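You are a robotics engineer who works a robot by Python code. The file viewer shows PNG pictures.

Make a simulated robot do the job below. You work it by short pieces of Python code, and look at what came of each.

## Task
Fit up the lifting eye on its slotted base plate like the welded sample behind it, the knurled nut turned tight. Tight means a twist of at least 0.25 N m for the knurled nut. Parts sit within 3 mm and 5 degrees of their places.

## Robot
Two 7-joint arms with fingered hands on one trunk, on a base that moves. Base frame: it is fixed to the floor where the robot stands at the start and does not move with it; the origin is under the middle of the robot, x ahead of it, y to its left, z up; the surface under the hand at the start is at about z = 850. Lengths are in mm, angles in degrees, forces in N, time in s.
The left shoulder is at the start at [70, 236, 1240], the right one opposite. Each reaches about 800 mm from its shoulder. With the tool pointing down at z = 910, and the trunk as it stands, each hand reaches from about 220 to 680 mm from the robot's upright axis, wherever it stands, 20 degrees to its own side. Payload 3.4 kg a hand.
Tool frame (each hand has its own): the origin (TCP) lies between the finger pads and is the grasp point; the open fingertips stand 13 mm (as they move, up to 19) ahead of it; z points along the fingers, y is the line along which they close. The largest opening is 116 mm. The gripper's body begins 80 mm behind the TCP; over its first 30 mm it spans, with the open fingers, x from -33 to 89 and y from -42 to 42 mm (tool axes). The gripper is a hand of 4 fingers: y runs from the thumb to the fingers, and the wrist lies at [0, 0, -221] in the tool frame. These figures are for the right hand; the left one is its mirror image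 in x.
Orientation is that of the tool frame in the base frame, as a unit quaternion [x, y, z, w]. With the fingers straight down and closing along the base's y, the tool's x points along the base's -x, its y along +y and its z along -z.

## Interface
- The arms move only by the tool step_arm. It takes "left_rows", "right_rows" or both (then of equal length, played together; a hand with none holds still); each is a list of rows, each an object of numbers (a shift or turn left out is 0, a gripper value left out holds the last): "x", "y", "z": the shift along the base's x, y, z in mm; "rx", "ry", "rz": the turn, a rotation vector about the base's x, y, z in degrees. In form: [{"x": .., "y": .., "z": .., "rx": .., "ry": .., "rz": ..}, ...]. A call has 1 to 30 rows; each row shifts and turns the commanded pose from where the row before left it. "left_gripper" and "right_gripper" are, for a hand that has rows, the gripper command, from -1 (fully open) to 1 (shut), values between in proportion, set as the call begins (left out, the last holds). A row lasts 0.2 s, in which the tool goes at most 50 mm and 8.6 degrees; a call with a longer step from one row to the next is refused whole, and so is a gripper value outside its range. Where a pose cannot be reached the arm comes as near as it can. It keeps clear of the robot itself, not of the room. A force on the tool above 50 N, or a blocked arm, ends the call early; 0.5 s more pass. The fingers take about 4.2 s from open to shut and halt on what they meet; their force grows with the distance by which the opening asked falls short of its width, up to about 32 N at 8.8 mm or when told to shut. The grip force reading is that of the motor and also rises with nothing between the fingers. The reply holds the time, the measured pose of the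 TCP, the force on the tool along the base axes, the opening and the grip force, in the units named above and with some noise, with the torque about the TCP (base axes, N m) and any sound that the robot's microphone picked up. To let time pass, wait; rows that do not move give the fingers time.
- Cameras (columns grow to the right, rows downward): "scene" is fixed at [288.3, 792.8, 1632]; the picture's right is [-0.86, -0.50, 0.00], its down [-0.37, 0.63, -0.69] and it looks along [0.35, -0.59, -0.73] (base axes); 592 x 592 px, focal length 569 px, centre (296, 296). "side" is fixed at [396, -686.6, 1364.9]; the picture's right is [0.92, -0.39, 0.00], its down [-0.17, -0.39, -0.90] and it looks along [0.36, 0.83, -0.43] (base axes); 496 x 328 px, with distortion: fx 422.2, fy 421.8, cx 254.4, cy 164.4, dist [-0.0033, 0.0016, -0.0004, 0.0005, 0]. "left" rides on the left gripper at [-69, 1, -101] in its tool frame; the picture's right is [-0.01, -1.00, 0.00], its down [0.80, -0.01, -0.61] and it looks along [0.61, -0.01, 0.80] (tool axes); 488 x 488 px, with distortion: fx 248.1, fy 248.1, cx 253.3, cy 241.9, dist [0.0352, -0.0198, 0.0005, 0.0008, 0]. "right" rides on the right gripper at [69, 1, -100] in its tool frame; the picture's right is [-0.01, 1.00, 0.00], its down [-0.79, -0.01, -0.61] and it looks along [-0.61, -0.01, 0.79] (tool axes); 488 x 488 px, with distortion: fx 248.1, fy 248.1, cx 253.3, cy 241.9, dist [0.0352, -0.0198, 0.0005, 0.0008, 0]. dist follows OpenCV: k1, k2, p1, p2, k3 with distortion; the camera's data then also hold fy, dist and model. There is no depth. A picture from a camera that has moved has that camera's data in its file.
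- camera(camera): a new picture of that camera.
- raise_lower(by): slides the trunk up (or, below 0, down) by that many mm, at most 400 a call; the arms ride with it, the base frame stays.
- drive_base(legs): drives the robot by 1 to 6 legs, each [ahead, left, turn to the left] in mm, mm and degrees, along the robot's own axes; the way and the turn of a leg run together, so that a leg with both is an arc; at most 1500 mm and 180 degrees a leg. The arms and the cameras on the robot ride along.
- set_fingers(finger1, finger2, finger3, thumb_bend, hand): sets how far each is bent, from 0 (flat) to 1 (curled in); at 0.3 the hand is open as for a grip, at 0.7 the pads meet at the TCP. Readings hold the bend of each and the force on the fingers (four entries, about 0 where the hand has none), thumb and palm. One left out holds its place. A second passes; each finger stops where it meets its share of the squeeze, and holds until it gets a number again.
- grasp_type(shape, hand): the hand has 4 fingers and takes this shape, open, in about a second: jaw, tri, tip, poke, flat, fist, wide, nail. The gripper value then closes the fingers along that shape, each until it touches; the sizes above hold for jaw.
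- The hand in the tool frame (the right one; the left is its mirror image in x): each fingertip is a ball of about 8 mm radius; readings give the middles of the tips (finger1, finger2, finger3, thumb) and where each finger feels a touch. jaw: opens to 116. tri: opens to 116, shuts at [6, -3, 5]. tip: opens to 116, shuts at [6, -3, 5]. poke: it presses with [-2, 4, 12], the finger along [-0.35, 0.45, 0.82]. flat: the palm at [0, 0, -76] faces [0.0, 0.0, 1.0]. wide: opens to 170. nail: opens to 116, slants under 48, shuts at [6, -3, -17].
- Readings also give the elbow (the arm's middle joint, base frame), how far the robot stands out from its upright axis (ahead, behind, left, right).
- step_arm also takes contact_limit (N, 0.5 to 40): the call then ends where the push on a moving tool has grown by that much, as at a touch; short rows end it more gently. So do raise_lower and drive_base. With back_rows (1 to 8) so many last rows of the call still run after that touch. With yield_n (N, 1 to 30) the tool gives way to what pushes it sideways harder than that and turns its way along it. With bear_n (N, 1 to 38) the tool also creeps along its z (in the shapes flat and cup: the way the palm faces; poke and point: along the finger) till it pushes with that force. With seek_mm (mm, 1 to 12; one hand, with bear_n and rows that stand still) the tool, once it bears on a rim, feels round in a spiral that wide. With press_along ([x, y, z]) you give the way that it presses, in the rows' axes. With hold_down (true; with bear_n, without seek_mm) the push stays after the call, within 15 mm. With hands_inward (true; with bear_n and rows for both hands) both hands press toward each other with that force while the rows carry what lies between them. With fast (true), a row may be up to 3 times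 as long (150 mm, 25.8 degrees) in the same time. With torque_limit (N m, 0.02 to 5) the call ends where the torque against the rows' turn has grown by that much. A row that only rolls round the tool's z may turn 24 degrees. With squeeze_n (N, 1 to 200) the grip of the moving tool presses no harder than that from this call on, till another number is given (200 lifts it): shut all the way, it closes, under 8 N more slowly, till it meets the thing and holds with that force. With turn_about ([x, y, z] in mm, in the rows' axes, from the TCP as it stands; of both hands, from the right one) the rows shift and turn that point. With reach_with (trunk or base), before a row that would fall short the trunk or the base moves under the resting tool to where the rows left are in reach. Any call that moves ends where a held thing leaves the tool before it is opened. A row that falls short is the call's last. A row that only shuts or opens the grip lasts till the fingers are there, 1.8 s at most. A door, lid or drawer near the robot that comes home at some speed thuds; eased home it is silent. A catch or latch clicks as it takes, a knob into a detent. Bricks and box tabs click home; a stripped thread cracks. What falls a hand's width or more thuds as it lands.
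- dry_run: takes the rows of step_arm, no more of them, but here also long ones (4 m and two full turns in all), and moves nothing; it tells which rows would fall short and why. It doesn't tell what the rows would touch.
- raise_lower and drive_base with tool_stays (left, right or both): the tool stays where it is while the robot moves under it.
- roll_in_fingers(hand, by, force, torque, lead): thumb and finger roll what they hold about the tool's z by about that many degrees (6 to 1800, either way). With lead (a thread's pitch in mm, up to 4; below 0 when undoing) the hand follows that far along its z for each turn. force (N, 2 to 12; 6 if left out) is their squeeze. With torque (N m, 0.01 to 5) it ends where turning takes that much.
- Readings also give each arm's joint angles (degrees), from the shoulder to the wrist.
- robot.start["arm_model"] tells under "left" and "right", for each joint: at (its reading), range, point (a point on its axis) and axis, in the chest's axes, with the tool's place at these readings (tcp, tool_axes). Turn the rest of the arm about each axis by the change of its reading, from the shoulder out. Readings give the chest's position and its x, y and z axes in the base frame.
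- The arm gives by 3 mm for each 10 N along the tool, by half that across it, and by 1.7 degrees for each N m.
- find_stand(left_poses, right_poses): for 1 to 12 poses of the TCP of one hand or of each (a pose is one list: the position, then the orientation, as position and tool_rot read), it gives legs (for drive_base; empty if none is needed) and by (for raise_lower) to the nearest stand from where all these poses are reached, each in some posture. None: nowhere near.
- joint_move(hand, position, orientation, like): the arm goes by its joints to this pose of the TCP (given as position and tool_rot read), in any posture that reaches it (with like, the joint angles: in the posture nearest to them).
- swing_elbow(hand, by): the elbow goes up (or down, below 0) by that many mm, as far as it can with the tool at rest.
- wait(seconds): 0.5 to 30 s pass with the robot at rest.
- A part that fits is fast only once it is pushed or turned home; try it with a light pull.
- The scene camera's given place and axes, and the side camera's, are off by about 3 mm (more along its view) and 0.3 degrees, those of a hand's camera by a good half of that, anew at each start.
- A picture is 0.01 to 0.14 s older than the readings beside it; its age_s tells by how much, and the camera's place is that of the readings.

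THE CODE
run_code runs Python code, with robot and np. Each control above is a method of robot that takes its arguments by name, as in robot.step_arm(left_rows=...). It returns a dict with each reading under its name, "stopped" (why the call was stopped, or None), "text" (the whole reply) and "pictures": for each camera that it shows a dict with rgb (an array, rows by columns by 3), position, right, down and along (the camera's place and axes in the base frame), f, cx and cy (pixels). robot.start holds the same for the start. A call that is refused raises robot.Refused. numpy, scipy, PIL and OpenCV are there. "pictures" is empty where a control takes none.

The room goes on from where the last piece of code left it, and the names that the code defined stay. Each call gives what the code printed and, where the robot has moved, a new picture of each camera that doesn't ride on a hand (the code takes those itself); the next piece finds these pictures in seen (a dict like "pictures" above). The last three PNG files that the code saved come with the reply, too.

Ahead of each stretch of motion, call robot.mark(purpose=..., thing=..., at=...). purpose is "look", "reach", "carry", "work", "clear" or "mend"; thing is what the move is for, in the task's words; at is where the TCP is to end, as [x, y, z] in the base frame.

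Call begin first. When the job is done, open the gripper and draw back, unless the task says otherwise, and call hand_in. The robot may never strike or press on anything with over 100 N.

Request:
begin()

```text
The code runs in /workdir/runs/start0.
time_s: 0.0
left_position: [333.8, 450.2, 1090.7]
left_tool_rot: [-0.001, 1.0, -0.001, -0.001]
left_wrist_force: [-0.2, -0.1, 0.2]
left_ft_torque: [-0.01, 0.02, 0.01]
left_gripper_width: 116.2
left_finger_force: 0.0
left_shape: jaw
left_bend: [0.3, 0.3, 0.3, 0.3]
left_finger forces: [0.0, 0.1, 0.1, 0.0, 0.1, 0.0]
left_fingertips: [[-19.1, 65.7, 4.3], [19.2, 66.1, 5.0], [18.8, -66.2, 6.1], [-19.1, -66.6, 5.1]]
left_joint angles: [25.6, 123.2, -30.0, 118.9, -63.7, 75.9, -80.2]
left_elbow: [33.6, 471.3, 1373.9]
right_position: [470.2, 63.8, 1187.1]
right_tool_rot: [-0.001, 1.0, -0.001, -0.001]
right_wrist_force: [-0.2, 1.0, 0.0]
right_ft_torque: [-0.01, 0.03, -0.04]
right_gripper_width: 115.8
right_finger_force: 0.1
right_shape: jaw
right_bend: [0.3, 0.3, 0.3, 0.3]
right_finger forces: [0.0, 0.0, 0.0, 0.0, 0.2, 0.0]
right_fingertips: [[18.9, 66.6, 5.2], [-19.0, 65.5, 5.3], [-19.3, -65.8, 5.4], [19.4, -66.0, 4.2]]
right_joint angles: [96.3, -5.9, -63.9, 61.8, 83.3, -115.3, -22.4]
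right_elbow: [334.8, -184.4, 1283.2]
trunk travel left (down, up): [-747.0, 193.0]
robot x, y, heading: [3.3, -1.6, -0.1]
stands out: [517.0, 263.0, 543.0, 292.0]
chest position: [2.6, 0.6, 1240.3]
chest axes: [[1.0, 0.0, -0.0022], [0.0, 1.0, -0.0018], [0.0022, 0.0018, 1.0]]
at 0 s; pictures: scene, side
```

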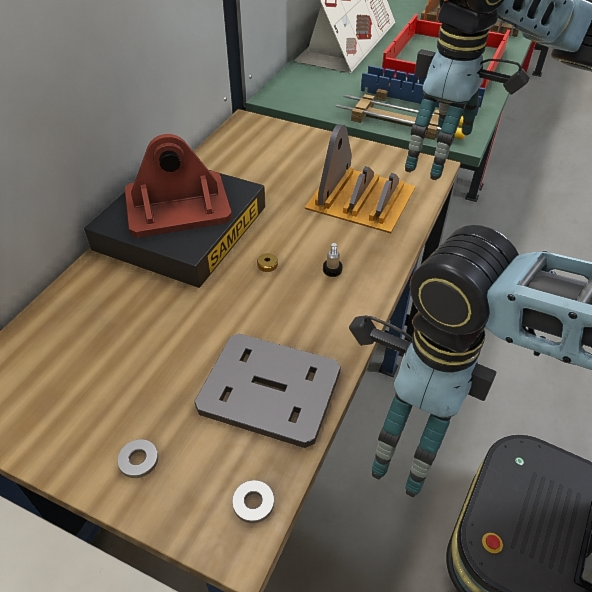

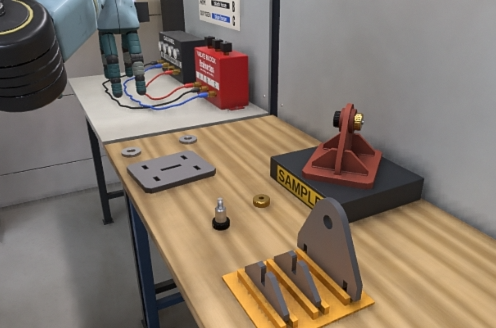

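```python
from PIL import Image
import cv2, json
print(robot.start.keys())
print(robot.start['text'][:3000])
print(robot.start['arm_model'])
P={}
for c in ['scene','side','left','right']:
    r=robot.camera(camera=c)
    P[c]=r['pictures'][c]
    print(c,{k:v for k,v in P[c].items() if k!='rgb'})
def crop(p,box,s,name):
    im=Image.fromarray(p['rgb'] if isinstance(p,dict) else p).crop(box)
    im=im.resize((im.width*s,im.height*s),Image.BICUBIC); im.save(name)
crop(P['scene'],(70,110,290,300),5,'a.png')
crop(P['left'],(0,0,488,488),2,'b.png')
crop(P['right'],(0,0,488,488),2,'c.png')
```

```text
dict_keys(['stopped', 'text', 'time_s', 'left_position', 'left_tool_rot', 'left_wrist_force', 'left_ft_torque', 'left_gripper_width', 'left_finger_force', 'left_shape', 'left_bend', 'left_finger forces', 'left_fingertips', 'left_joint angles', 'left_elbow', 'right_position', 'right_tool_rot', 'right_wrist_force', 'right_ft_torque', 'right_gripper_width', 'right_finger_force', 'right_shape', 'right_bend', 'right_finger forces', 'right_fingertips', 'right_joint angles', 'right_elbow', 'trunk travel left (down, up)', 'robot x, y, heading', 'stands out', 'chest position', 'chest axes', 'pictures', 'arm_model'])
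time_s: 0.0
left_position: [333.8, 450.2, 1090.7]
left_tool_rot: [-0.001, 1.0, -0.001, -0.001]
left_wrist_force: [-0.2, -0.1, 0.2]
left_ft_torque: [-0.01, 0.02, 0.01]
left_gripper_width: 116.2
left_finger_force: 0.0
left_shape: jaw
left_bend: [0.3, 0.3, 0.3, 0.3]
left_finger forces: [0.0, 0.1, 0.1, 0.0, 0.1, 0.0]
left_fingertips: [[-19.1, 65.7, 4.3], [19.2, 66.1, 5.0], [18.8, -66.2, 6.1], [-19.1, -66.6, 5.1]]
left_joint angles: [25.6, 123.2, -30.0, 118.9, -63.7, 75.9, -80.2]
left_elbow: [33.6, 471.3, 1373.9]
right_position: [470.2, 63.8, 1187.1]
right_tool_rot: [-0.001, 1.0, -0.001, -0.001]
right_wrist_force: [-0.2, 1.0, 0.0]
right_ft_torque: [-0.01, 0.03, -0.04]
right_gripper_width: 115.8
right_finger_force: 0.1
right_shape: jaw
right_bend: [0.3, 0.3, 0.3, 0.3]
right_finger forces: [0.0, 0.0, 0.0, 0.0, 0.2, 0.0]
right_fingertips: [[18.9, 66.6, 5.2], [-19.0, 65.5, 5.3], [-19.3, -65.8, 5.4], [19.4, -66.0, 4.2]]
right_joint angles: [96.3, -5.9, -63.9, 61.8, 83.3, -115.3, -22.4]
right_elbow: [334.8, -184.4, 1283.2]
trunk travel left (down, up): [-747.0, 193.0]
robot x, y, heading: [3.3, -1.6, -0.1]
stands out: [517.0, 263.0, 543.0, 292.0]
chest position: [2.6, 0.6, 1240.3]
chest axes: [[1.0, 0.0, -0.0022], [0.0, 1.0, -0.0018], [0.0022, 0.0018, 1.0]]
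{'left': {'at': [25.59, 123.25, -30.02, 118.9, -63.66, 75.94, -80.22], 'range': [[-66.0, 170.0], [-23.0, 147.0], [-147.0, 147.0], [2.0, 144.0], [-164.0, 164.0], [-115.0, 115.0], [-172.0, 172.0]], 'point': [[67.2, 166.9, 0.5], [67.2, 233.8, 0.7], [47.7, 302.4, 41.3], [29.7, 470.2, 136.2], [130.0, 479.0, 125.3], [327.5, 445.3, 75.7], [327.7, 445.4, 20.7]], 'axis': [[0.0, -1.0, -0.0018], [0.9009, -0.0008, 0.434], [0.2379, -0.8354, -0.4954], [-0.1365, 0.4763, -0.8686], [-0.9569, 0.1636, 0.24], [0.1693, 0.9856, 0.003], [-0.0034, -0.0024, 1.0]], 'slides': [False, False, False, False, False, False, False], 'tcp': [328.3, 445.8, -145.7], 'tool_axes': [[-1.0, -0.0006, -0.0034], [-0.0006, 1.0, 0.0024], [0.0034, 0.0024, -1.0]]}, 'right': {'at': [96.34, -5.87, -63.9, 61.78, 83.26, -115.29, -22.42], 'range': [[-66.0, 170.0], [-23.0, 147.0], [-147.0, 147.0], [2.0, 144.0], [-164.0, 164.0], [-115.0, 115.0], [-172.0, 172.0]], 'point': [[67.3, -171.5, -0.1], [67.3, -238.4, -0.2], [148.4, -230.0, 9.0], [333.6, -184.9, 42.8], [393.8, -113.3, 81.6], [464.7, 58.9, 170.5], [464.8, 59.1, 115.5]], 'axis': [[0.0, -1.0, -0.0018], [0.1126, 0.0018, -0.9936], [0.9884, 0.102, 0.1122], [-0.0565, -0.4392, 0.8966], [0.3434, 0.8347, 0.4305], [0.9244, -0.3815, 0.0022], [0.0034, 0.0025, -1.0]], 'slides': [False, False, False, False, False, False, False], 'tcp': [465.4, 59.5, -51.0], 'tool_axes': [[-1.0, 0.0001, -0.0034], [0.0001, 1.0, 0.0025], [0.0034, 0.0025, -1.0]]}}
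scene {'position': array([ 288.3,  792.8, 1632. ]), 'right': array([-0.8632, -0.5048,  0.    ]), 'down': array([-0.3669,  0.6274, -0.6868]), 'along': array([ 0.3467, -0.5929, -0.7268]), 'f': 569.1, 'cx': 296.0, 'cy': 296.0, 'age_s': 0.1}
side {'position': array([ 396. , -686.6, 1364.9]), 'right': array([ 0.9192, -0.3939,  0.    ]), 'down': array([-0.1691, -0.3945, -0.9032]), 'along': array([ 0.3558,  0.8302, -0.4292]), 'f': 422.2, 'cx': 254.4, 'cy': 164.4, 'fy': 421.8, 'dist': array([-0.0033,  0.0016, -0.0004,  0.0005,  0.    ]), 'model': 'radial', 'age_s': 0.097}
left {'position': array([ 402.3,  449.8, 1191.7]), 'right': array([ 0.0094, -1.    ,  0.0024]), 'down': array([-0.7948, -0.0059,  0.6068]), 'along': array([-0.6068, -0.0076, -0.7949]), 'f': 248.1, 'cx': 253.3, 'cy': 241.9, 'fy': 248.1, 'dist': array([ 0.0352, -0.0198,  0.0005,  0.0008,  0.    ]), 'model': 'radial', 'age_s': 0.11}
right {'position': array([ 402.4,   64.6, 1286.8]), 'right': array([1.17e-02, 1.00e+00, 8.00e-04]), 'down': array([ 0.7955, -0.0098,  0.6059]), 'along': array([ 0.6058, -0.0065, -0.7956]), 'f': 248.1, 'cx': 253.3, 'cy': 241.9, 'fy': 248.1, 'dist': array([ 0.0352, -0.0198,  0.0005,  0.0008,  0.    ]), 'model': 'radial', 'age_s': 0.109}
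at 0 s; pictures: a.png, b.png, c.png
```

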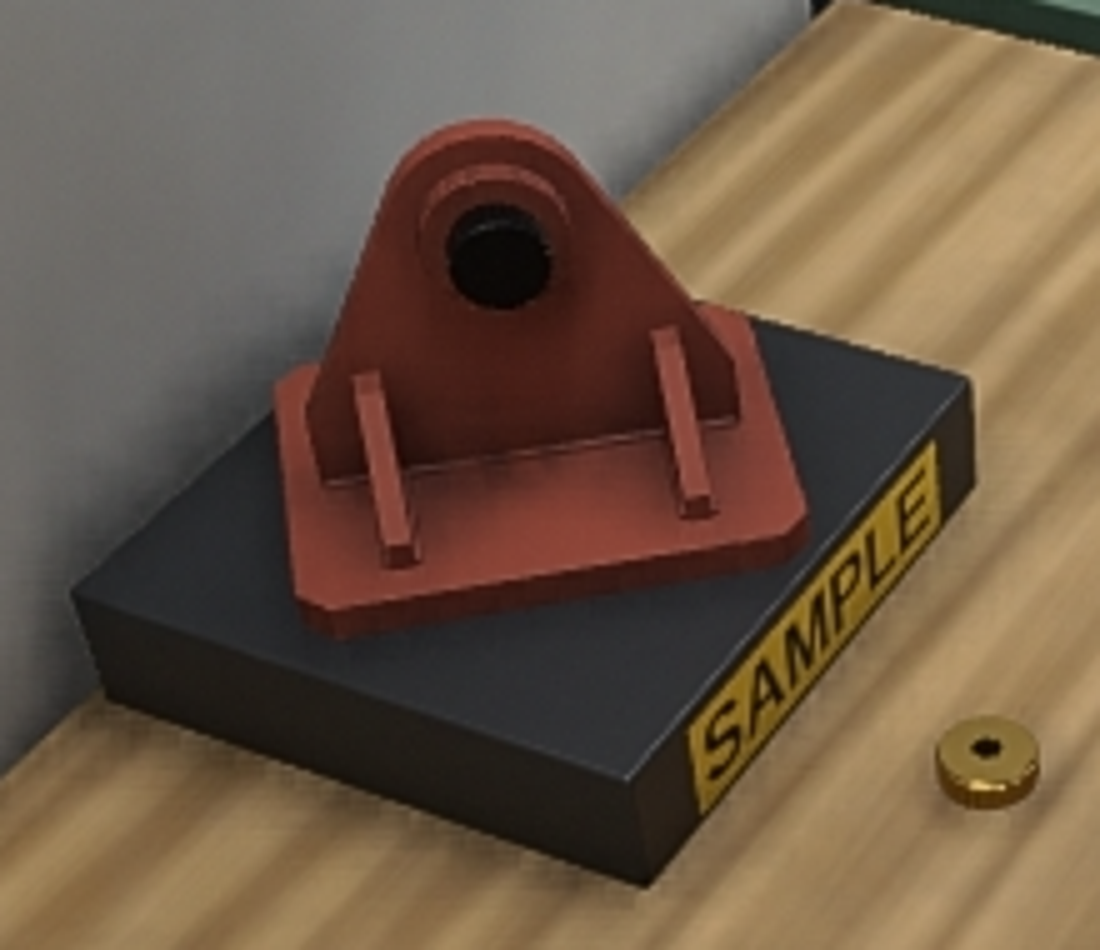

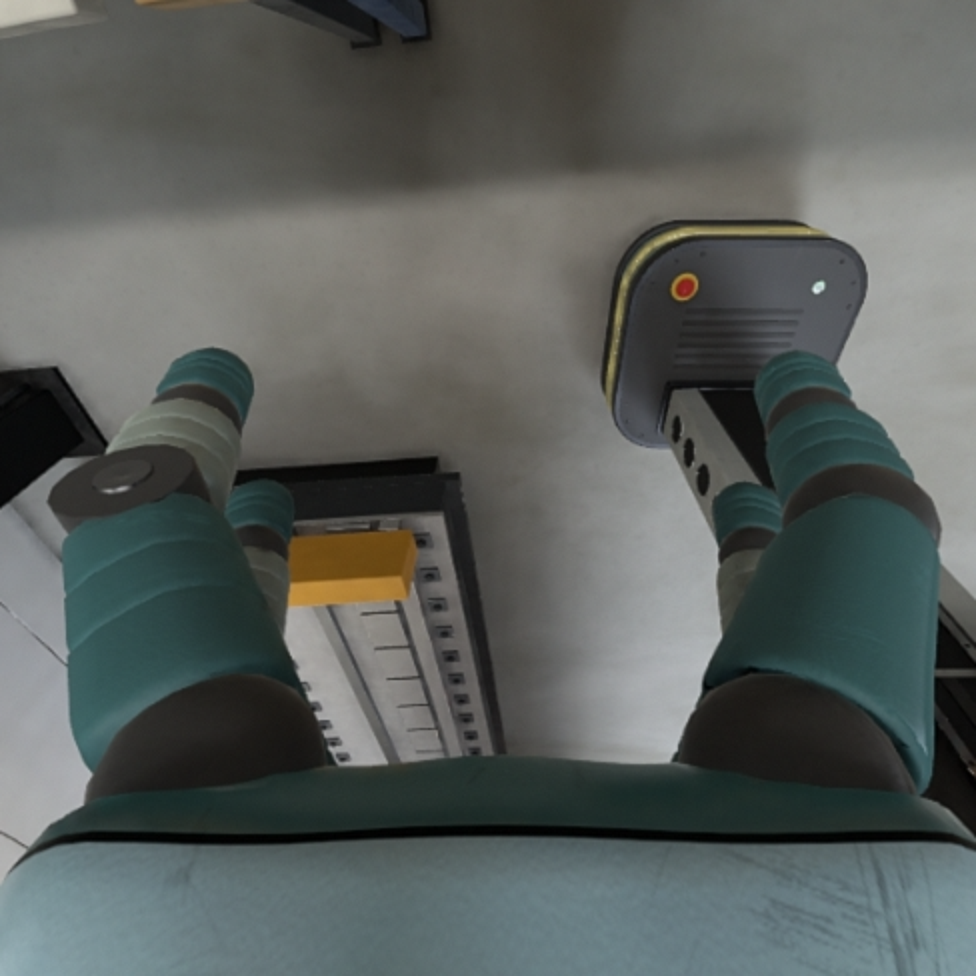

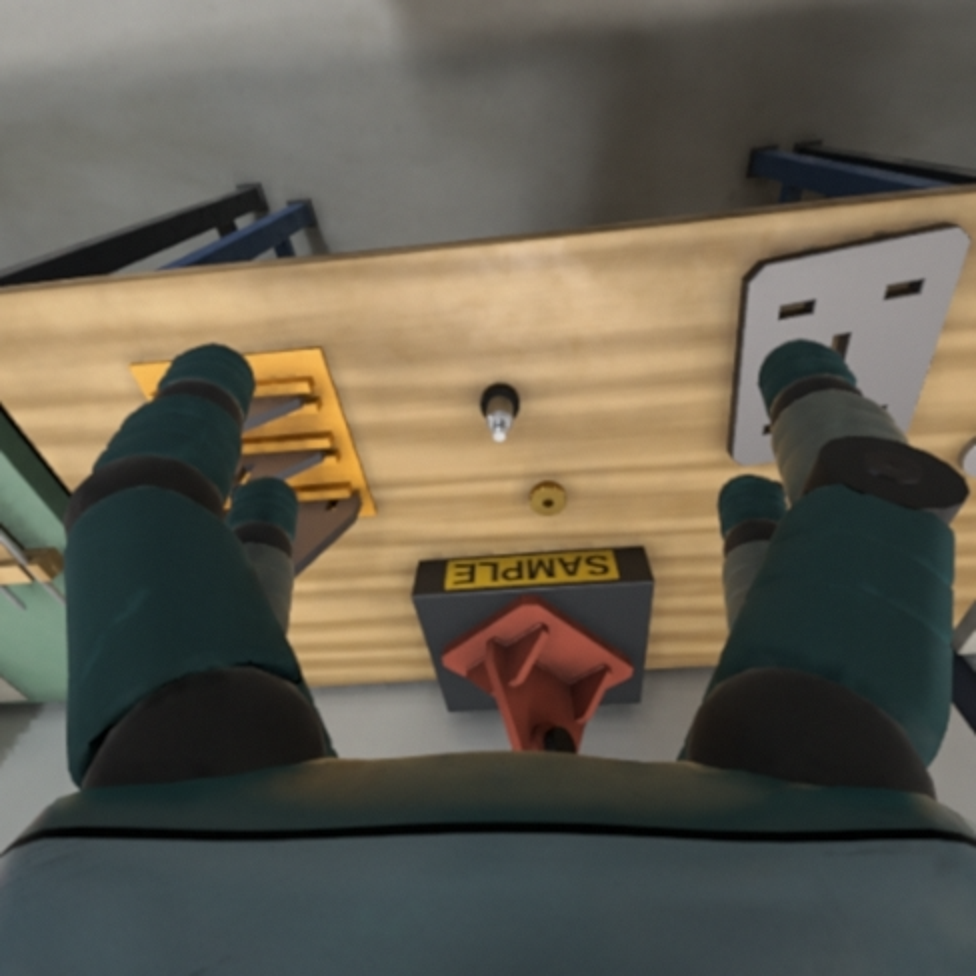

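```python
def avg(c,n=8):
    ps=[robot.camera(camera=c)['pictures'][c] for i in range(n)]
    p=dict(ps[-1]); p['rgb']=np.clip(np.mean([q['rgb'].astype(float) for q in ps],0)+.5,0,255).astype(np.uint8)
    for k in ['position','right','down','along']: p[k]=np.mean([q[k] for q in ps],0)
    return p
for c in ['scene','side','right']: P[c]=avg(c,10)
P0=dict(P)
def crop(p,box,s,name,gamma=1.0,grid=True,pts=None):
    a=p['rgb'] if isinstance(p,dict) else p
    im=Image.fromarray(a).crop(box)
    im=np.array(im.resize((im.width*s,im.height*s),Image.LANCZOS))
    if gamma!=1: im=(255*(im/255.)**gamma).astype(np.uint8)
    im=np.ascontiguousarray(im)
    if grid:
        st=10 if s>=5 else 20 if s>=3 else 50
        for x in range((box[0]//st+1)*st,box[2],st):
            X=int((x-box[0]+.5)*s); cv2.line(im,(X,0),(X,8),(0,255,255),1); cv2.putText(im,str(x),(X-12,20),0,.38,(0,255,255),1)
        for y in range((box[1]//st+1)*st,box[3],st):
            Y=int((y-box[1]+.5)*s); cv2.line(im,(0,Y),(8,Y),(0,255,255),1); cv2.putText(im,str(y),(10,Y+4),0,.38,(0,255,255),1)
    if pts is not None:
        for pl in pts:
            pl=np.atleast_2d(pl); q=(((pl-np.array(box[:2])+.5)*s-.5)*16).round().astype(np.int32)
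            if len(q)==1: cv2.circle(im,tuple(int(v) for v in q[0]),40,(0,255,0),1,cv2.LINE_AA,4)
            else: cv2.polylines(im,[q],False,(0,255,0),1,cv2.LINE_AA,4)
    Image.fromarray(im).save(name)
crop(P['side'],(290,90,400,200),9,'a.png',.7)
crop(P['side'],(200,180,390,328),6,'b.png',.8)
crop(P['scene'],(295,115,425,245),8,'c.png',.8)
```

```text
at 0 s; pictures: a.png, b.png, c.png
```

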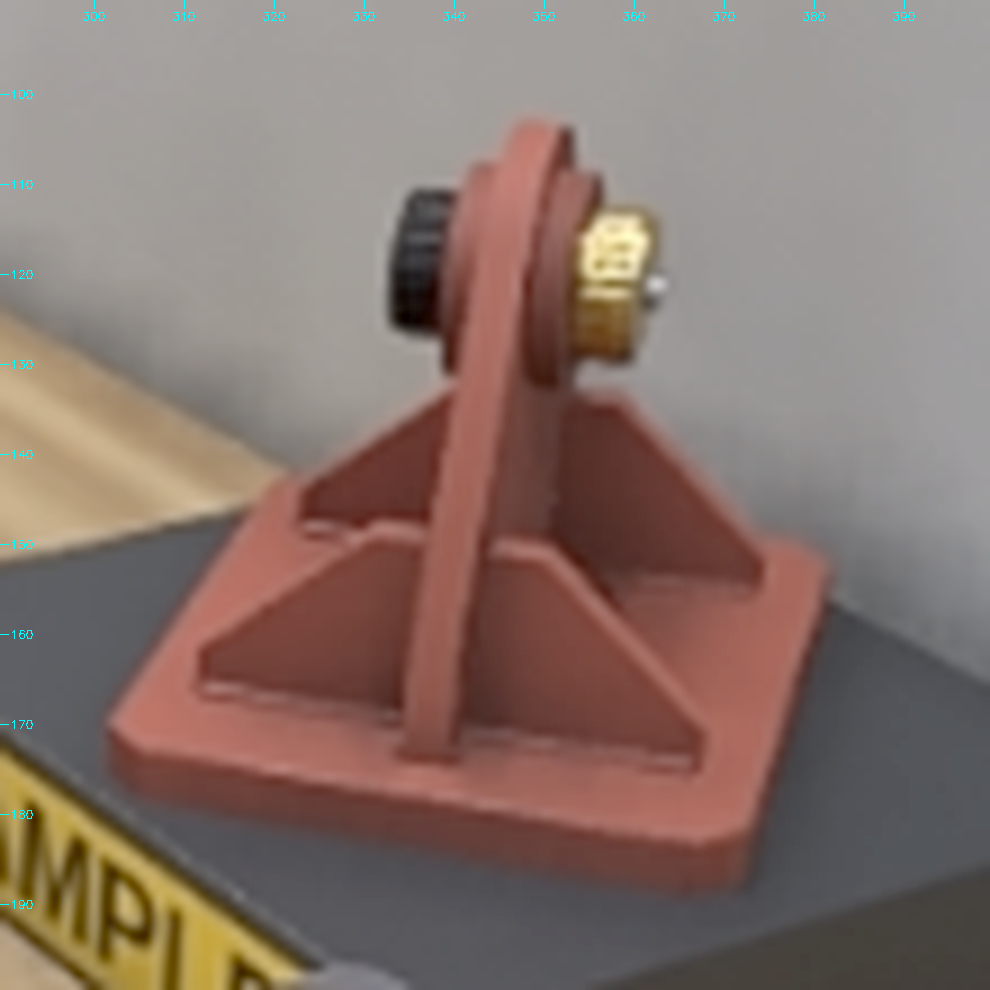

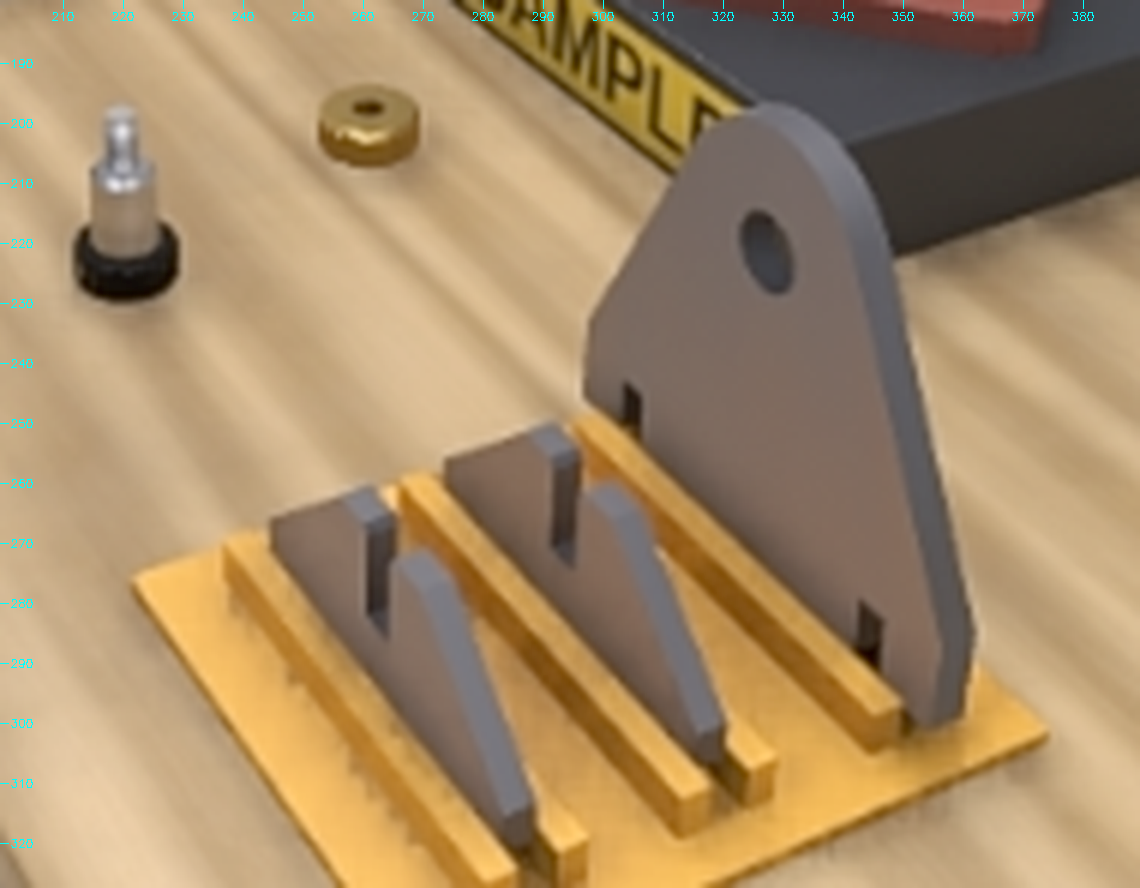

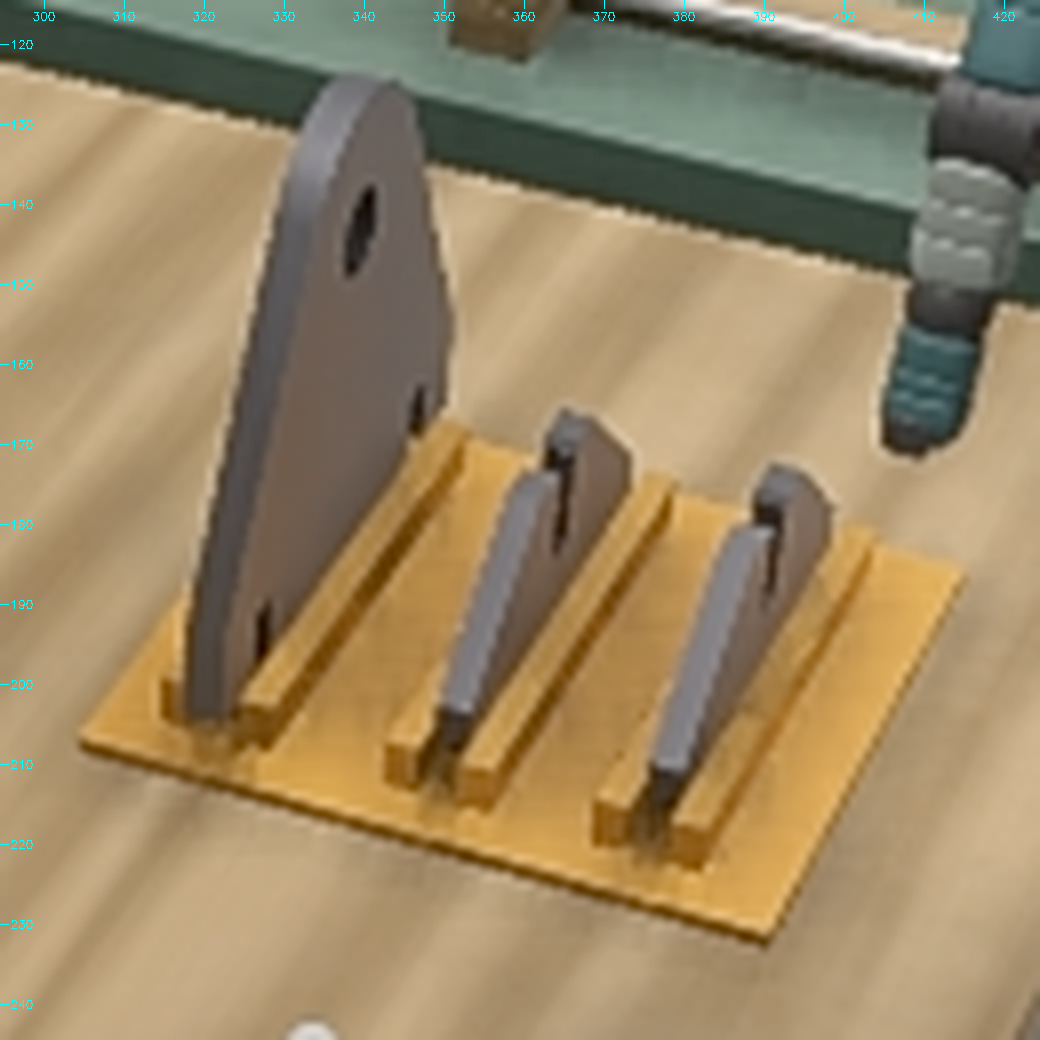

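```python
crop(P['scene'],(185,320,355,455),6,'a.png',.8)
crop(P['side'],(112,125,225,200),10,'b.png',.8)
crop(P['right'],(220,95,488,290),4,'c.png',.9)
```

```text
at 0 s; pictures: a.png, b.png, c.png
```

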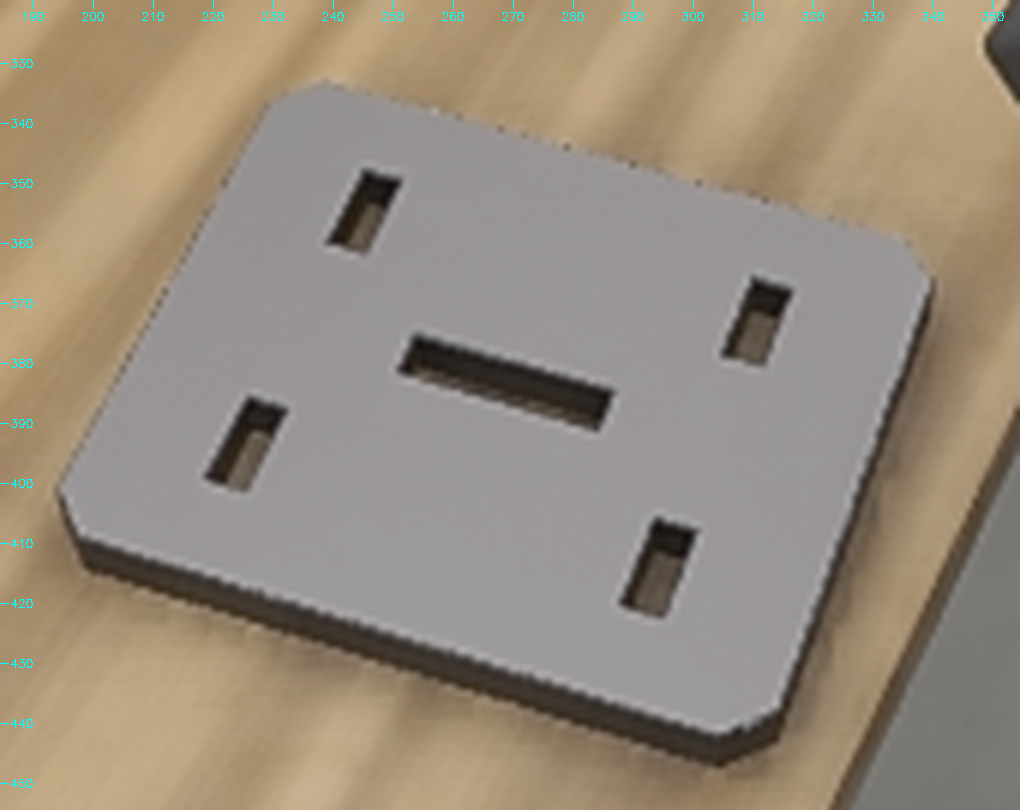

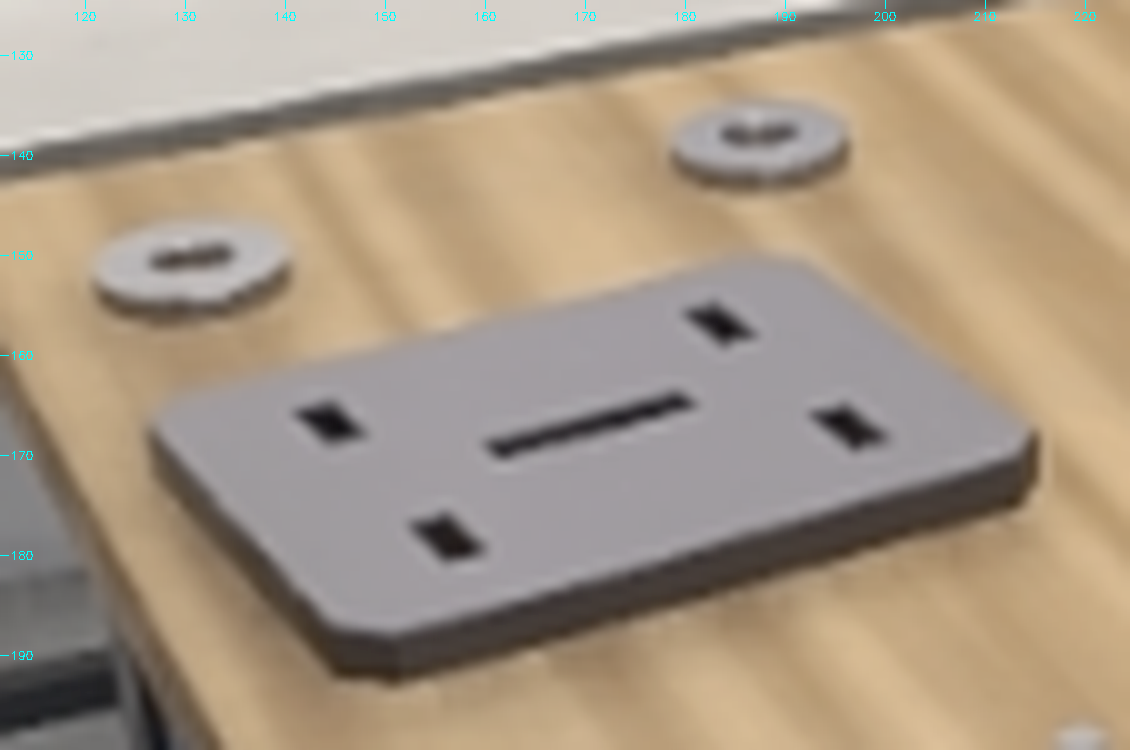

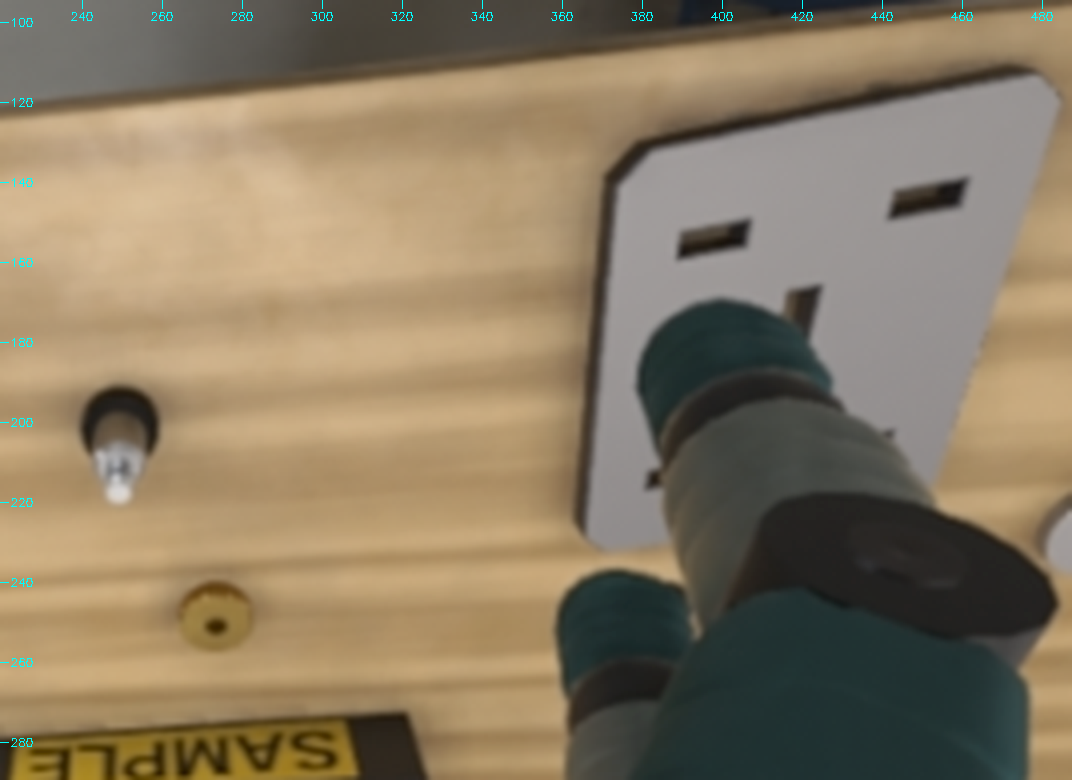

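```python
crop(P['scene'],(105,425,290,535),6,'a.png',.9)
crop(P['scene'],(248,232,352,286),10,'b.png',.8)
crop(P['right'],(55,160,205,300),7,'c.png',.9)
```

```text
at 0 s; pictures: a.png, b.png, c.png
```

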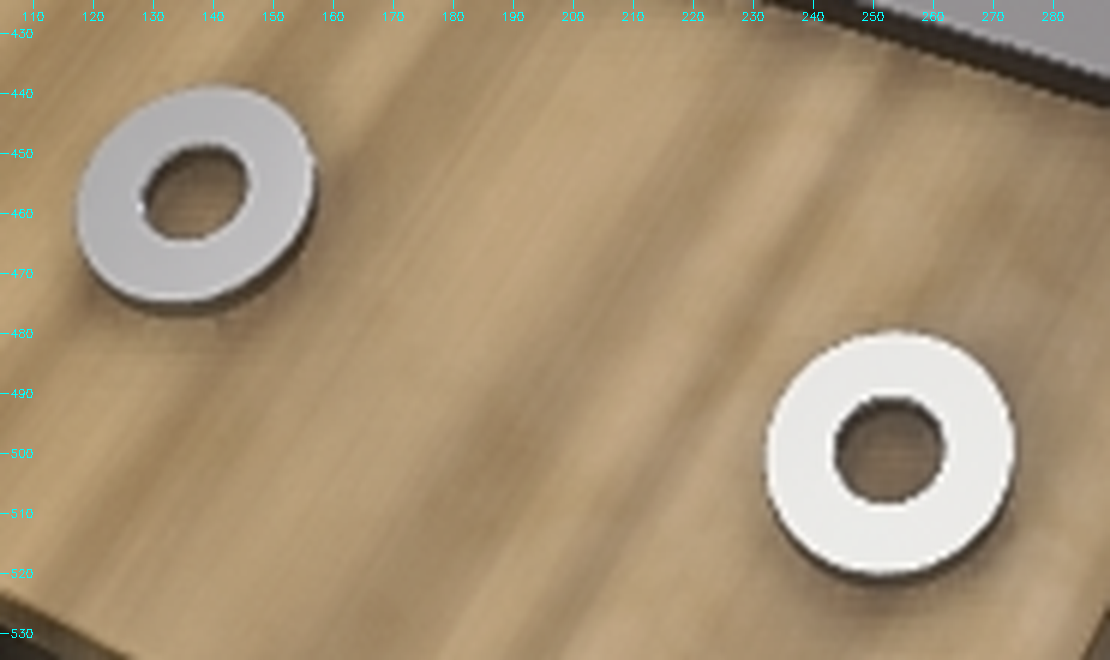

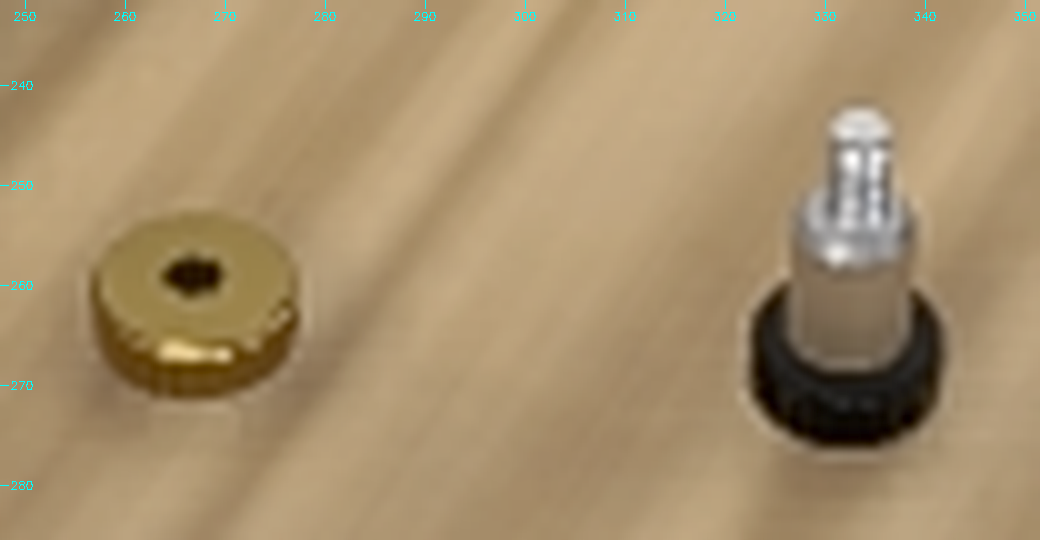

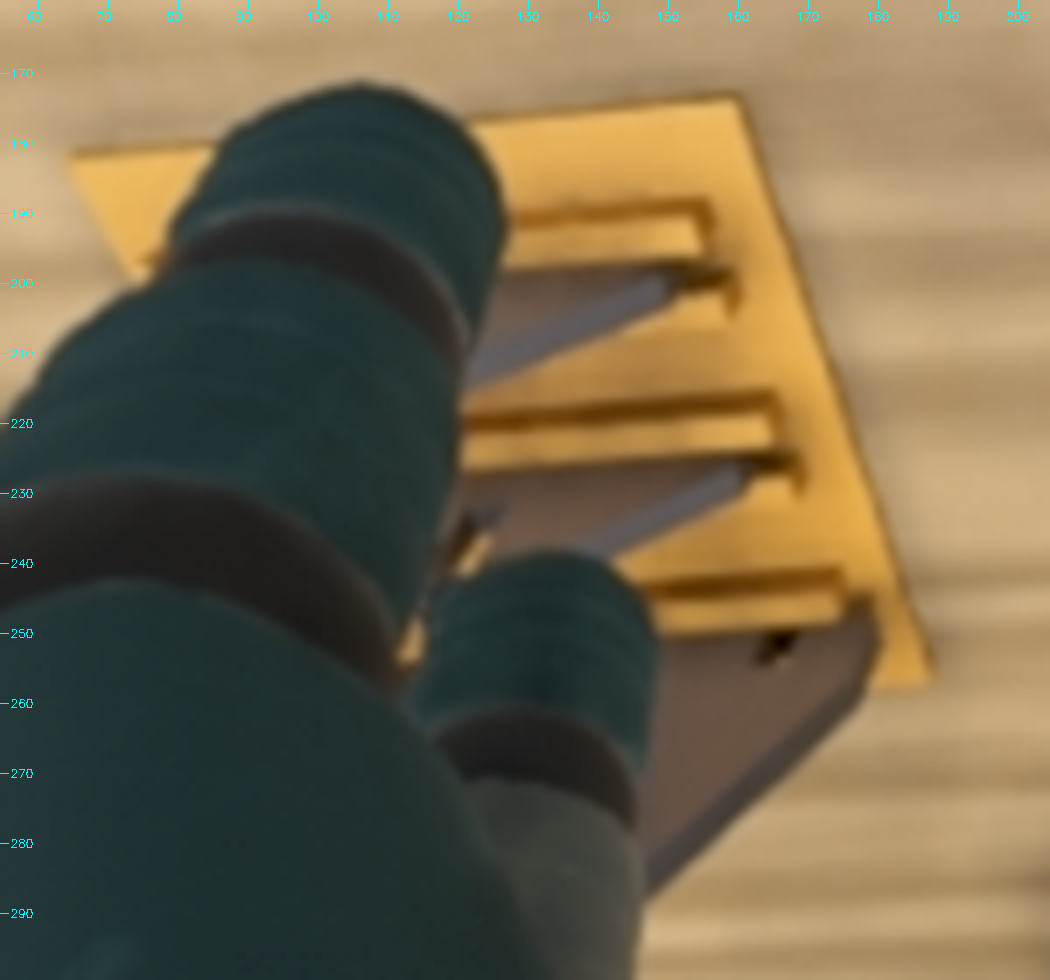

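```python
from scipy.spatial.transform import Rotation as Rot
from scipy.optimize import least_squares
np.set_printoptions(precision=2,suppress=True,linewidth=160)
def Rc(p):
    M=np.array([p['right'],p['down'],p['along']],float); u,s,vt=np.linalg.svd(M); return u@vt
def proj(p,X):
    X=np.atleast_2d(np.array(X,float)); c=(X-p['position'])@Rc(p).T
    x=c[:,0]/c[:,2]; y=c[:,1]/c[:,2]
    if 'dist' in p:
        k1,k2,p1,p2,k3=p['dist']; r2=x*x+y*y; k=1+k1*r2+k2*r2**2+k3*r2**3
        x,y=x*k+2*p1*x*y+p2*(r2+2*x*x), y*k+p1*(r2+2*y*y)+2*p2*x*y
    return np.c_[p['f']*x+p['cx'],p.get('fy',p['f'])*y+p['cy']]
def ray(p,uv):
    K=np.array([[p['f'],0,p['cx']],[0,p.get('fy',p['f']),p['cy']],[0,0,1]])
    n=cv2.undistortPoints(np.array(uv,float).reshape(-1,1,2),K,np.array(p.get('dist',np.zeros(5)),float)).reshape(-1,2)
    d=np.c_[n,np.ones(len(n))]@Rc(p); d/=np.linalg.norm(d,axis=1)[:,None]
    return d[0] if np.ndim(uv)==1 else d
def onz(p,uv,z):
    d=ray(p,uv); t=(z-p['position'][2])/d[...,2]; return p['position']+d*np.asarray(t)[...,None]
def onplane(p,uv,o,n):
    d=ray(p,uv); t=((np.array(o)-p['position'])@n)/(d@n); return p['position']+d*np.asarray(t)[...,None]
def tri(obs):
    A=np.zeros((3,3));b=np.zeros(3)
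    for p,uv in obs:
        d=ray(p,uv);M=np.eye(3)-np.outer(d,d);A+=M;b+=M@p['position']
    X=np.linalg.solve(A,b)
    return X,[ (proj(p,X)[0]-uv).round(1) for p,uv in obs]
def cp(b,s,X,Y): return np.array([b[0]+(X+.5)/s-.5,b[1]+(Y+.5)/s-.5])
S,D,Rr=P['scene'],P['side'],P['right']
sb=lambda X,Y:cp((185,320),6,X,Y); db=lambda X,Y:cp((112,125),10,X,Y); rb=lambda X,Y:cp((220,95),4,X,Y)
sw=lambda X,Y:cp((105,425),6,X,Y); sn=lambda X,Y:cp((248,232),10,X,Y); dr=lambda X,Y:cp((200,180),6,X,Y); sr=lambda X,Y:cp((295,115),8,X,Y); rr=lambda X,Y:cp((55,160),7,X,Y)
OBS={
'slot far right':[(S,sb(364,212)),(D,db(849,427))],
'slot far left':[(S,sb(246,444)),(D,db(719,324))],
'slot near right':[(S,sb(757,321)),(D,db(448,537)),(Rr,rb(714,239))],
'slot near left':[(S,sb(659,567)),(D,db(330,422)),(Rr,rb(929,198))],
'slot mid':[(S,sb(506,383)),(D,db(590,426))],
'ring far':[(S,sw(195,193)),(D,db(759,135))],
'ring near':[(S,sw(889,450)),(D,db(192,260))],
'nut top':[(S,sn(194,275)),(D,dr(368,108)),(Rr,rb(216,626))],
'pin top':[(S,sn(861,124)),(D,dr(120,111)),(Rr,rb(118,493))],
'rack near left':[(S,sr(768,935)),(D,dr(132,580)),(Rr,rr(737,98))],
'rack far left':[(S,sr(80,737)),(Rr,rr(931,684))],
'eye hole':[(S,sr(360,230)),(D,dr(767,252))],
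}
for k,o in OBS.items(): print(k,*tri(o))
```

```text
slot far right [659.2  328.08 864.01] [array([0.1, 0.1]), array([ 0.1, -0.1])]
slot far left [643.52 408.29 864.02] [array([-0., -0.]), array([-0.,  0.])]
slot near right [544.6  305.21 864.16] [array([0.4, 0.4]), array([-0.2,  0. ]), array([-0.3,  0.9])]
slot near left [528.76 385.82 864.62] [array([0.2, 0.3]), array([-0.2, -0. ]), array([-0.4,  0.5])]
slot mid [594.17 356.7  863.79] [array([0., 0.]), array([ 0., -0.])]
ring far [695.85 561.69 857.48] [array([-0.2, -0.1]), array([-0.1,  0.1])]
ring near [512.39 529.97 857.72] [array([-0.2, -0.1]), array([-0.1,  0. ])]
nut top [753.7  107.24 862.92] [array([0.9, 0.3]), array([0.3, 0.4]), array([0.6, 0.8])]
pin top [634.34  55.81 916.18] [array([1.1, 0.4]), array([0.2, 0.3]), array([0.6, 1.3])]
rack near left [ 579.61 -106.55  851.32] [array([1.4, 0.6]), array([-0. ,  0.2]), array([0.6, 1.9])]
rack far left [784.   -94.19 845.16] [array([0.3, 0.6]), array([-0.1,  0.6])]
eye hole [ 748.5  -180.14  971.27] [array([0.4, 0.4]), array([ 0.5, -0.5])]
at 0 s; pictures: none, as the robot has not moved
```

```python
zt=863.8
def show(name,pts): print(name); print(np.array(pts))
C0=np.array([594.1,356.8,zt]); ang=np.degrees(np.arctan2(328.08+408.29-305.21-385.82,659.2+643.52-544.6-528.76)); print(ang)
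U=np.array([np.cos(np.radians(ang)),np.sin(np.radians(ang)),0]);V=np.array([-U[1],U[0],0]);Z=np.array([0,0,1.])
loc=lambda X:(np.array(X)-C0)@np.array([U,V,Z]).T
for nm,pl in {'fr':[(365,169),(403,179),(364,255),(326,244)],'fl':[(248,396),(290,408),(246,493),(204,480)],'nr':[(754,276),(794,288),(763,367),(722,356)],'nl':[(655,517),(699,529),(664,618),(620,604)],'mid':[(416,334),(616,391),(597,433),(397,373)],'out':[(57,490),(83,535),(718,733),(780,707),(935,281),(903,238),(327,80),(272,100)]}.items():
    print(nm,loc(onz(S,np.array([sb(*q) for q in pl]),zt))[:,:2].round(1).tolist())
# thickness
X=onz(S,sb(718,733),zt); print(onplane(S,sb(718,767),X,V)-X)
X=onz(D,db(392,637),zt); print(onplane(D,db(396,686),X,V)-X)
# rack
O={'g1 top left inner':[(S,sr(750,530)),(D,dr(378,517))],
'g1 top right inner':[(S,sr(768,502)),(D,dr(414,556))],
'g2 top left inner':[(S,sr(536,475)),(D,dr(563,455))],
'g2 top right inner':[(S,sr(560,445)),(D,dr(601,488))],
'g1 left shoulder':[(S,sr(668,768)),(D,dr(284,518)),(Rr,rr(672,288))],
'g2 left shoulder':[(S,sr(457,712)),(D,dr(457,457)),(Rr,rr(740,476))],
}
for k,o in O.items(): print(k,*tri(o))
print('rack',onz(S,np.array([sr(768,935),sr(80,737),sr(965,572)]),853),onz(D,np.array([dr(132,580),dr(1048,733)]),853),onz(Rr,np.array([rr(737,98),rr(70,158),rr(931,684)]),853))
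```

```text
11.182089669835687
fr [[64.3, -55.4], [52.7, -55.6], [52.9, -27.2], [64.4, -27.2]]
fl [[64.2, 26.6], [52.0, 26.4], [52.3, 54.8], [64.4, 54.8]]
nr [[-52.1, -56.0], [-63.9, -55.7], [-63.9, -27.8], [-52.3, -27.6]]
nl [[-51.9, 26.5], [-64.0, 26.1], [-64.0, 54.1], [-52.0, 53.9]]
mid [[29.1, -7.1], [-28.9, -7.4], [-28.6, 6.9], [29.1, 6.5]]
out [[99.7, 70.3], [87.2, 80.5], [-87.4, 80.4], [-99.8, 68.5], [-100.1, -70.8], [-87.5, -82.2], [87.5, -82.2], [99.6, -70.0]]
[ -0.19  -0.04 -17.06]
[ -0.47  -0.09 -13.72]
g1 top left inner [ 628.4  -181.55  916.99] [array([0.5, 0.5]), array([ 0.7, -0.5])]
g1 top right inner [ 630.9  -198.52  915.25] [array([0.3, 0.3]), array([ 0.5, -0.3])]
g2 top left inner [ 688.77 -176.18  916.23] [array([0.6, 0.6]), array([ 0.9, -0.7])]
g2 top right inner [ 690.65 -193.55  915.83] [array([0.3, 0.3]), array([ 0.4, -0.3])]
g1 left shoulder [ 621.16 -126.63  876.43] [array([1.1, 0.7]), array([-0.1,  0.3]), array([0.4, 1.8])]
g2 left shoulder [ 680.82 -121.83  876.35] [array([1.3, 0.2]), array([-0.1,  0.7]), array([1. , 1.6])]
rack [[ 582.3  -105.11  853.  ]
 [ 780.73  -86.78  853.  ]
 [ 598.78 -282.1   853.  ]] [[ 579.21 -107.89  853.  ]
 [ 793.36 -269.33  853.  ]] [[ 575.38 -106.07  853.  ]
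 [ 590.41 -283.98  853.  ]
 [ 775.34  -90.71  853.  ]]
at 0 s; pictures: none, as the robot has not moved
```

```python
a=np.radians(5.2); RU=np.array([np.cos(a),np.sin(a),0]); RV=np.array([-RU[1],RU[0],0])
def prof(p,pts,o):
    X=onplane(p,np.array(pts),o,RU); return np.c_[(X-o)@RV,X[:,2]].round(1).tolist()
g2=np.array([689.7,-184.8,0])-4.5*RU; g1=np.array([629.6,-190,0])-4.5*RU; e=np.array([749.5,-179.4,0])-6*RU
print('g2',prof(D,[dr(*q) for q in [(444,483),(444,459),(533,430),(551,459),(552,548),(577,575),(581,490),(606,520),(697,737),(698,765)]],g2))
print('g1',prof(D,[dr(*q) for q in [(271,548),(270,521),(349,493),(366,523),(368,620),(388,643),(398,560),(417,590),(503,820),(505,850)]],g1))
print('eye',prof(D,[dr(*q) for q in [(584,394),(590,320),(700,145),(745,108),(800,135),(850,235),(940,650),(925,728),(624,382),(641,395),(859,598),(881,620),(760,208),(776,296),(740,240),(795,265)]],e))
print('eye S',prof(S,[sr(*q) for q in [(222,718),(226,600),(330,195),(395,82),(420,130),(455,320),(445,415),(372,185),(350,278),(265,605),(420,385)]],e))
print('g2 S',prof(S,[sr(*q) for q in [(468,750),(472,715),(548,478),(566,452),(576,440),(585,412),(631,455)]],g2))
# rings
for nm,c,pts in [('far',(695.85,561.69),[(75,205),(317,170),(210,85),(180,303),(140,200),(250,180),(205,143),(185,241)]),('near',(512.39,529.97),[(764,455),(1016,445),(895,331),(885,576),(833,452),(946,448),(890,396),(888,505)])]:
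    X=onz(S,np.array([sw(*q) for q in pts]),857.6); print(nm,np.linalg.norm(X[:,:2]-c,axis=1))
X=onz(S,np.array([sn(93,280),sn(299,278),sn(196,211),sn(163,275),sn(224,275)]),863);print('nut',X,np.linalg.norm(X[0]-X[1]),np.linalg.norm(X[3]-X[4]))
pin=np.array([634.3,55.8,0])
for p,f,pts in [(D,dr,[(104,112),(137,112),(105,160),(90,178),(157,176),(94,240),(159,238),(73,250),(179,248),(75,270),(179,268)]),(S,sn,[(830,125),(892,125),(795,222),(915,222),(790,335),(908,335),(750,335),(944,335),(752,378),(942,378)])]:
    n=pin-p['position'];n[2]=0;n/=np.linalg.norm(n); t=np.array([n[1],-n[0],0])
    X=onplane(p,np.array([f(*q) for q in pts]),pin,n); print(np.c_[(X-pin)@t,X[:,2]].round(1).tolist())
crop(D,(205,190,275,235),14,'a.png',.7)
```

```text
g2 [[68.4, 865.2], [68.8, 874.2], [20.5, 917.3], [10.7, 913.6], [8.1, 883.6], [-5.0, 883.4], [-4.7, 913.4], [-17.3, 911.8], [-64.0, 872.1], [-65.4, 863.3]]
g1 [[68.6, 863.1], [69.0, 873.0], [20.2, 917.5], [10.5, 914.0], [8.9, 881.1], [-2.4, 881.7], [-7.2, 914.2], [-17.4, 911.6], [-62.9, 869.9], [-64.4, 860.8]]
eye [[78.7, 871.9], [77.6, 901.3], [28.2, 991.7], [9.4, 1013.4], [-14.6, 1017.2], [-38.2, 998.8], [-89.7, 897.5], [-88.0, 868.9], [57.6, 890.1], [48.4, 891.1], [-57.1, 890.5], [-66.6, 890.0], [-0.7, 986.4], [-10.8, 963.1], [6.9, 971.6], [-17.5, 977.3]]
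eye S [[98.2, 880.4], [98.8, 919.3], [39.0, 1005.9], [-4.2, 1015.4], [-26.4, 989.6], [-68.2, 906.8], [-66.2, 876.1], [8.2, 992.0], [20.5, 971.0], [70.6, 899.0], [-42.1, 900.6]]
g2 S [[64.2, 865.1], [63.5, 876.4], [16.5, 923.0], [2.6, 922.6], [-5.5, 921.5], [-11.1, 927.0], [-60.8, 882.6]]
far [28.76 29.91 29.35 29.09 13.03 13.61 13.25 12.99]
near [28.83 29.86 29.12 29.59 12.79 13.53 12.96 13.19]
nut [[772.11 118.94 863.  ]
 [737.22  97.86 863.  ]
 [765.34  91.53 863.  ]
 [760.93 110.72 863.  ]
 [750.5  104.62 863.  ]] 40.75663901650207 12.082011587642095
[[-5.9, 916.9], [5.7, 916.3], [-6.3, 897.3], [-11.9, 890.1], [11.9, 889.6], [-11.6, 863.9], [11.9, 863.4], [-19.3, 860.1], [19.0, 858.7], [-18.9, 851.5], [18.8, 850.0]]
[[-8.0, 916.4], [3.7, 917.3], [-13.6, 891.1], [9.4, 893.0], [-13.4, 861.2], [9.7, 863.1], [-21.2, 860.5], [16.7, 863.7], [-20.4, 848.8], [17.0, 852.1]]
at 0 s; pictures: a.png
```

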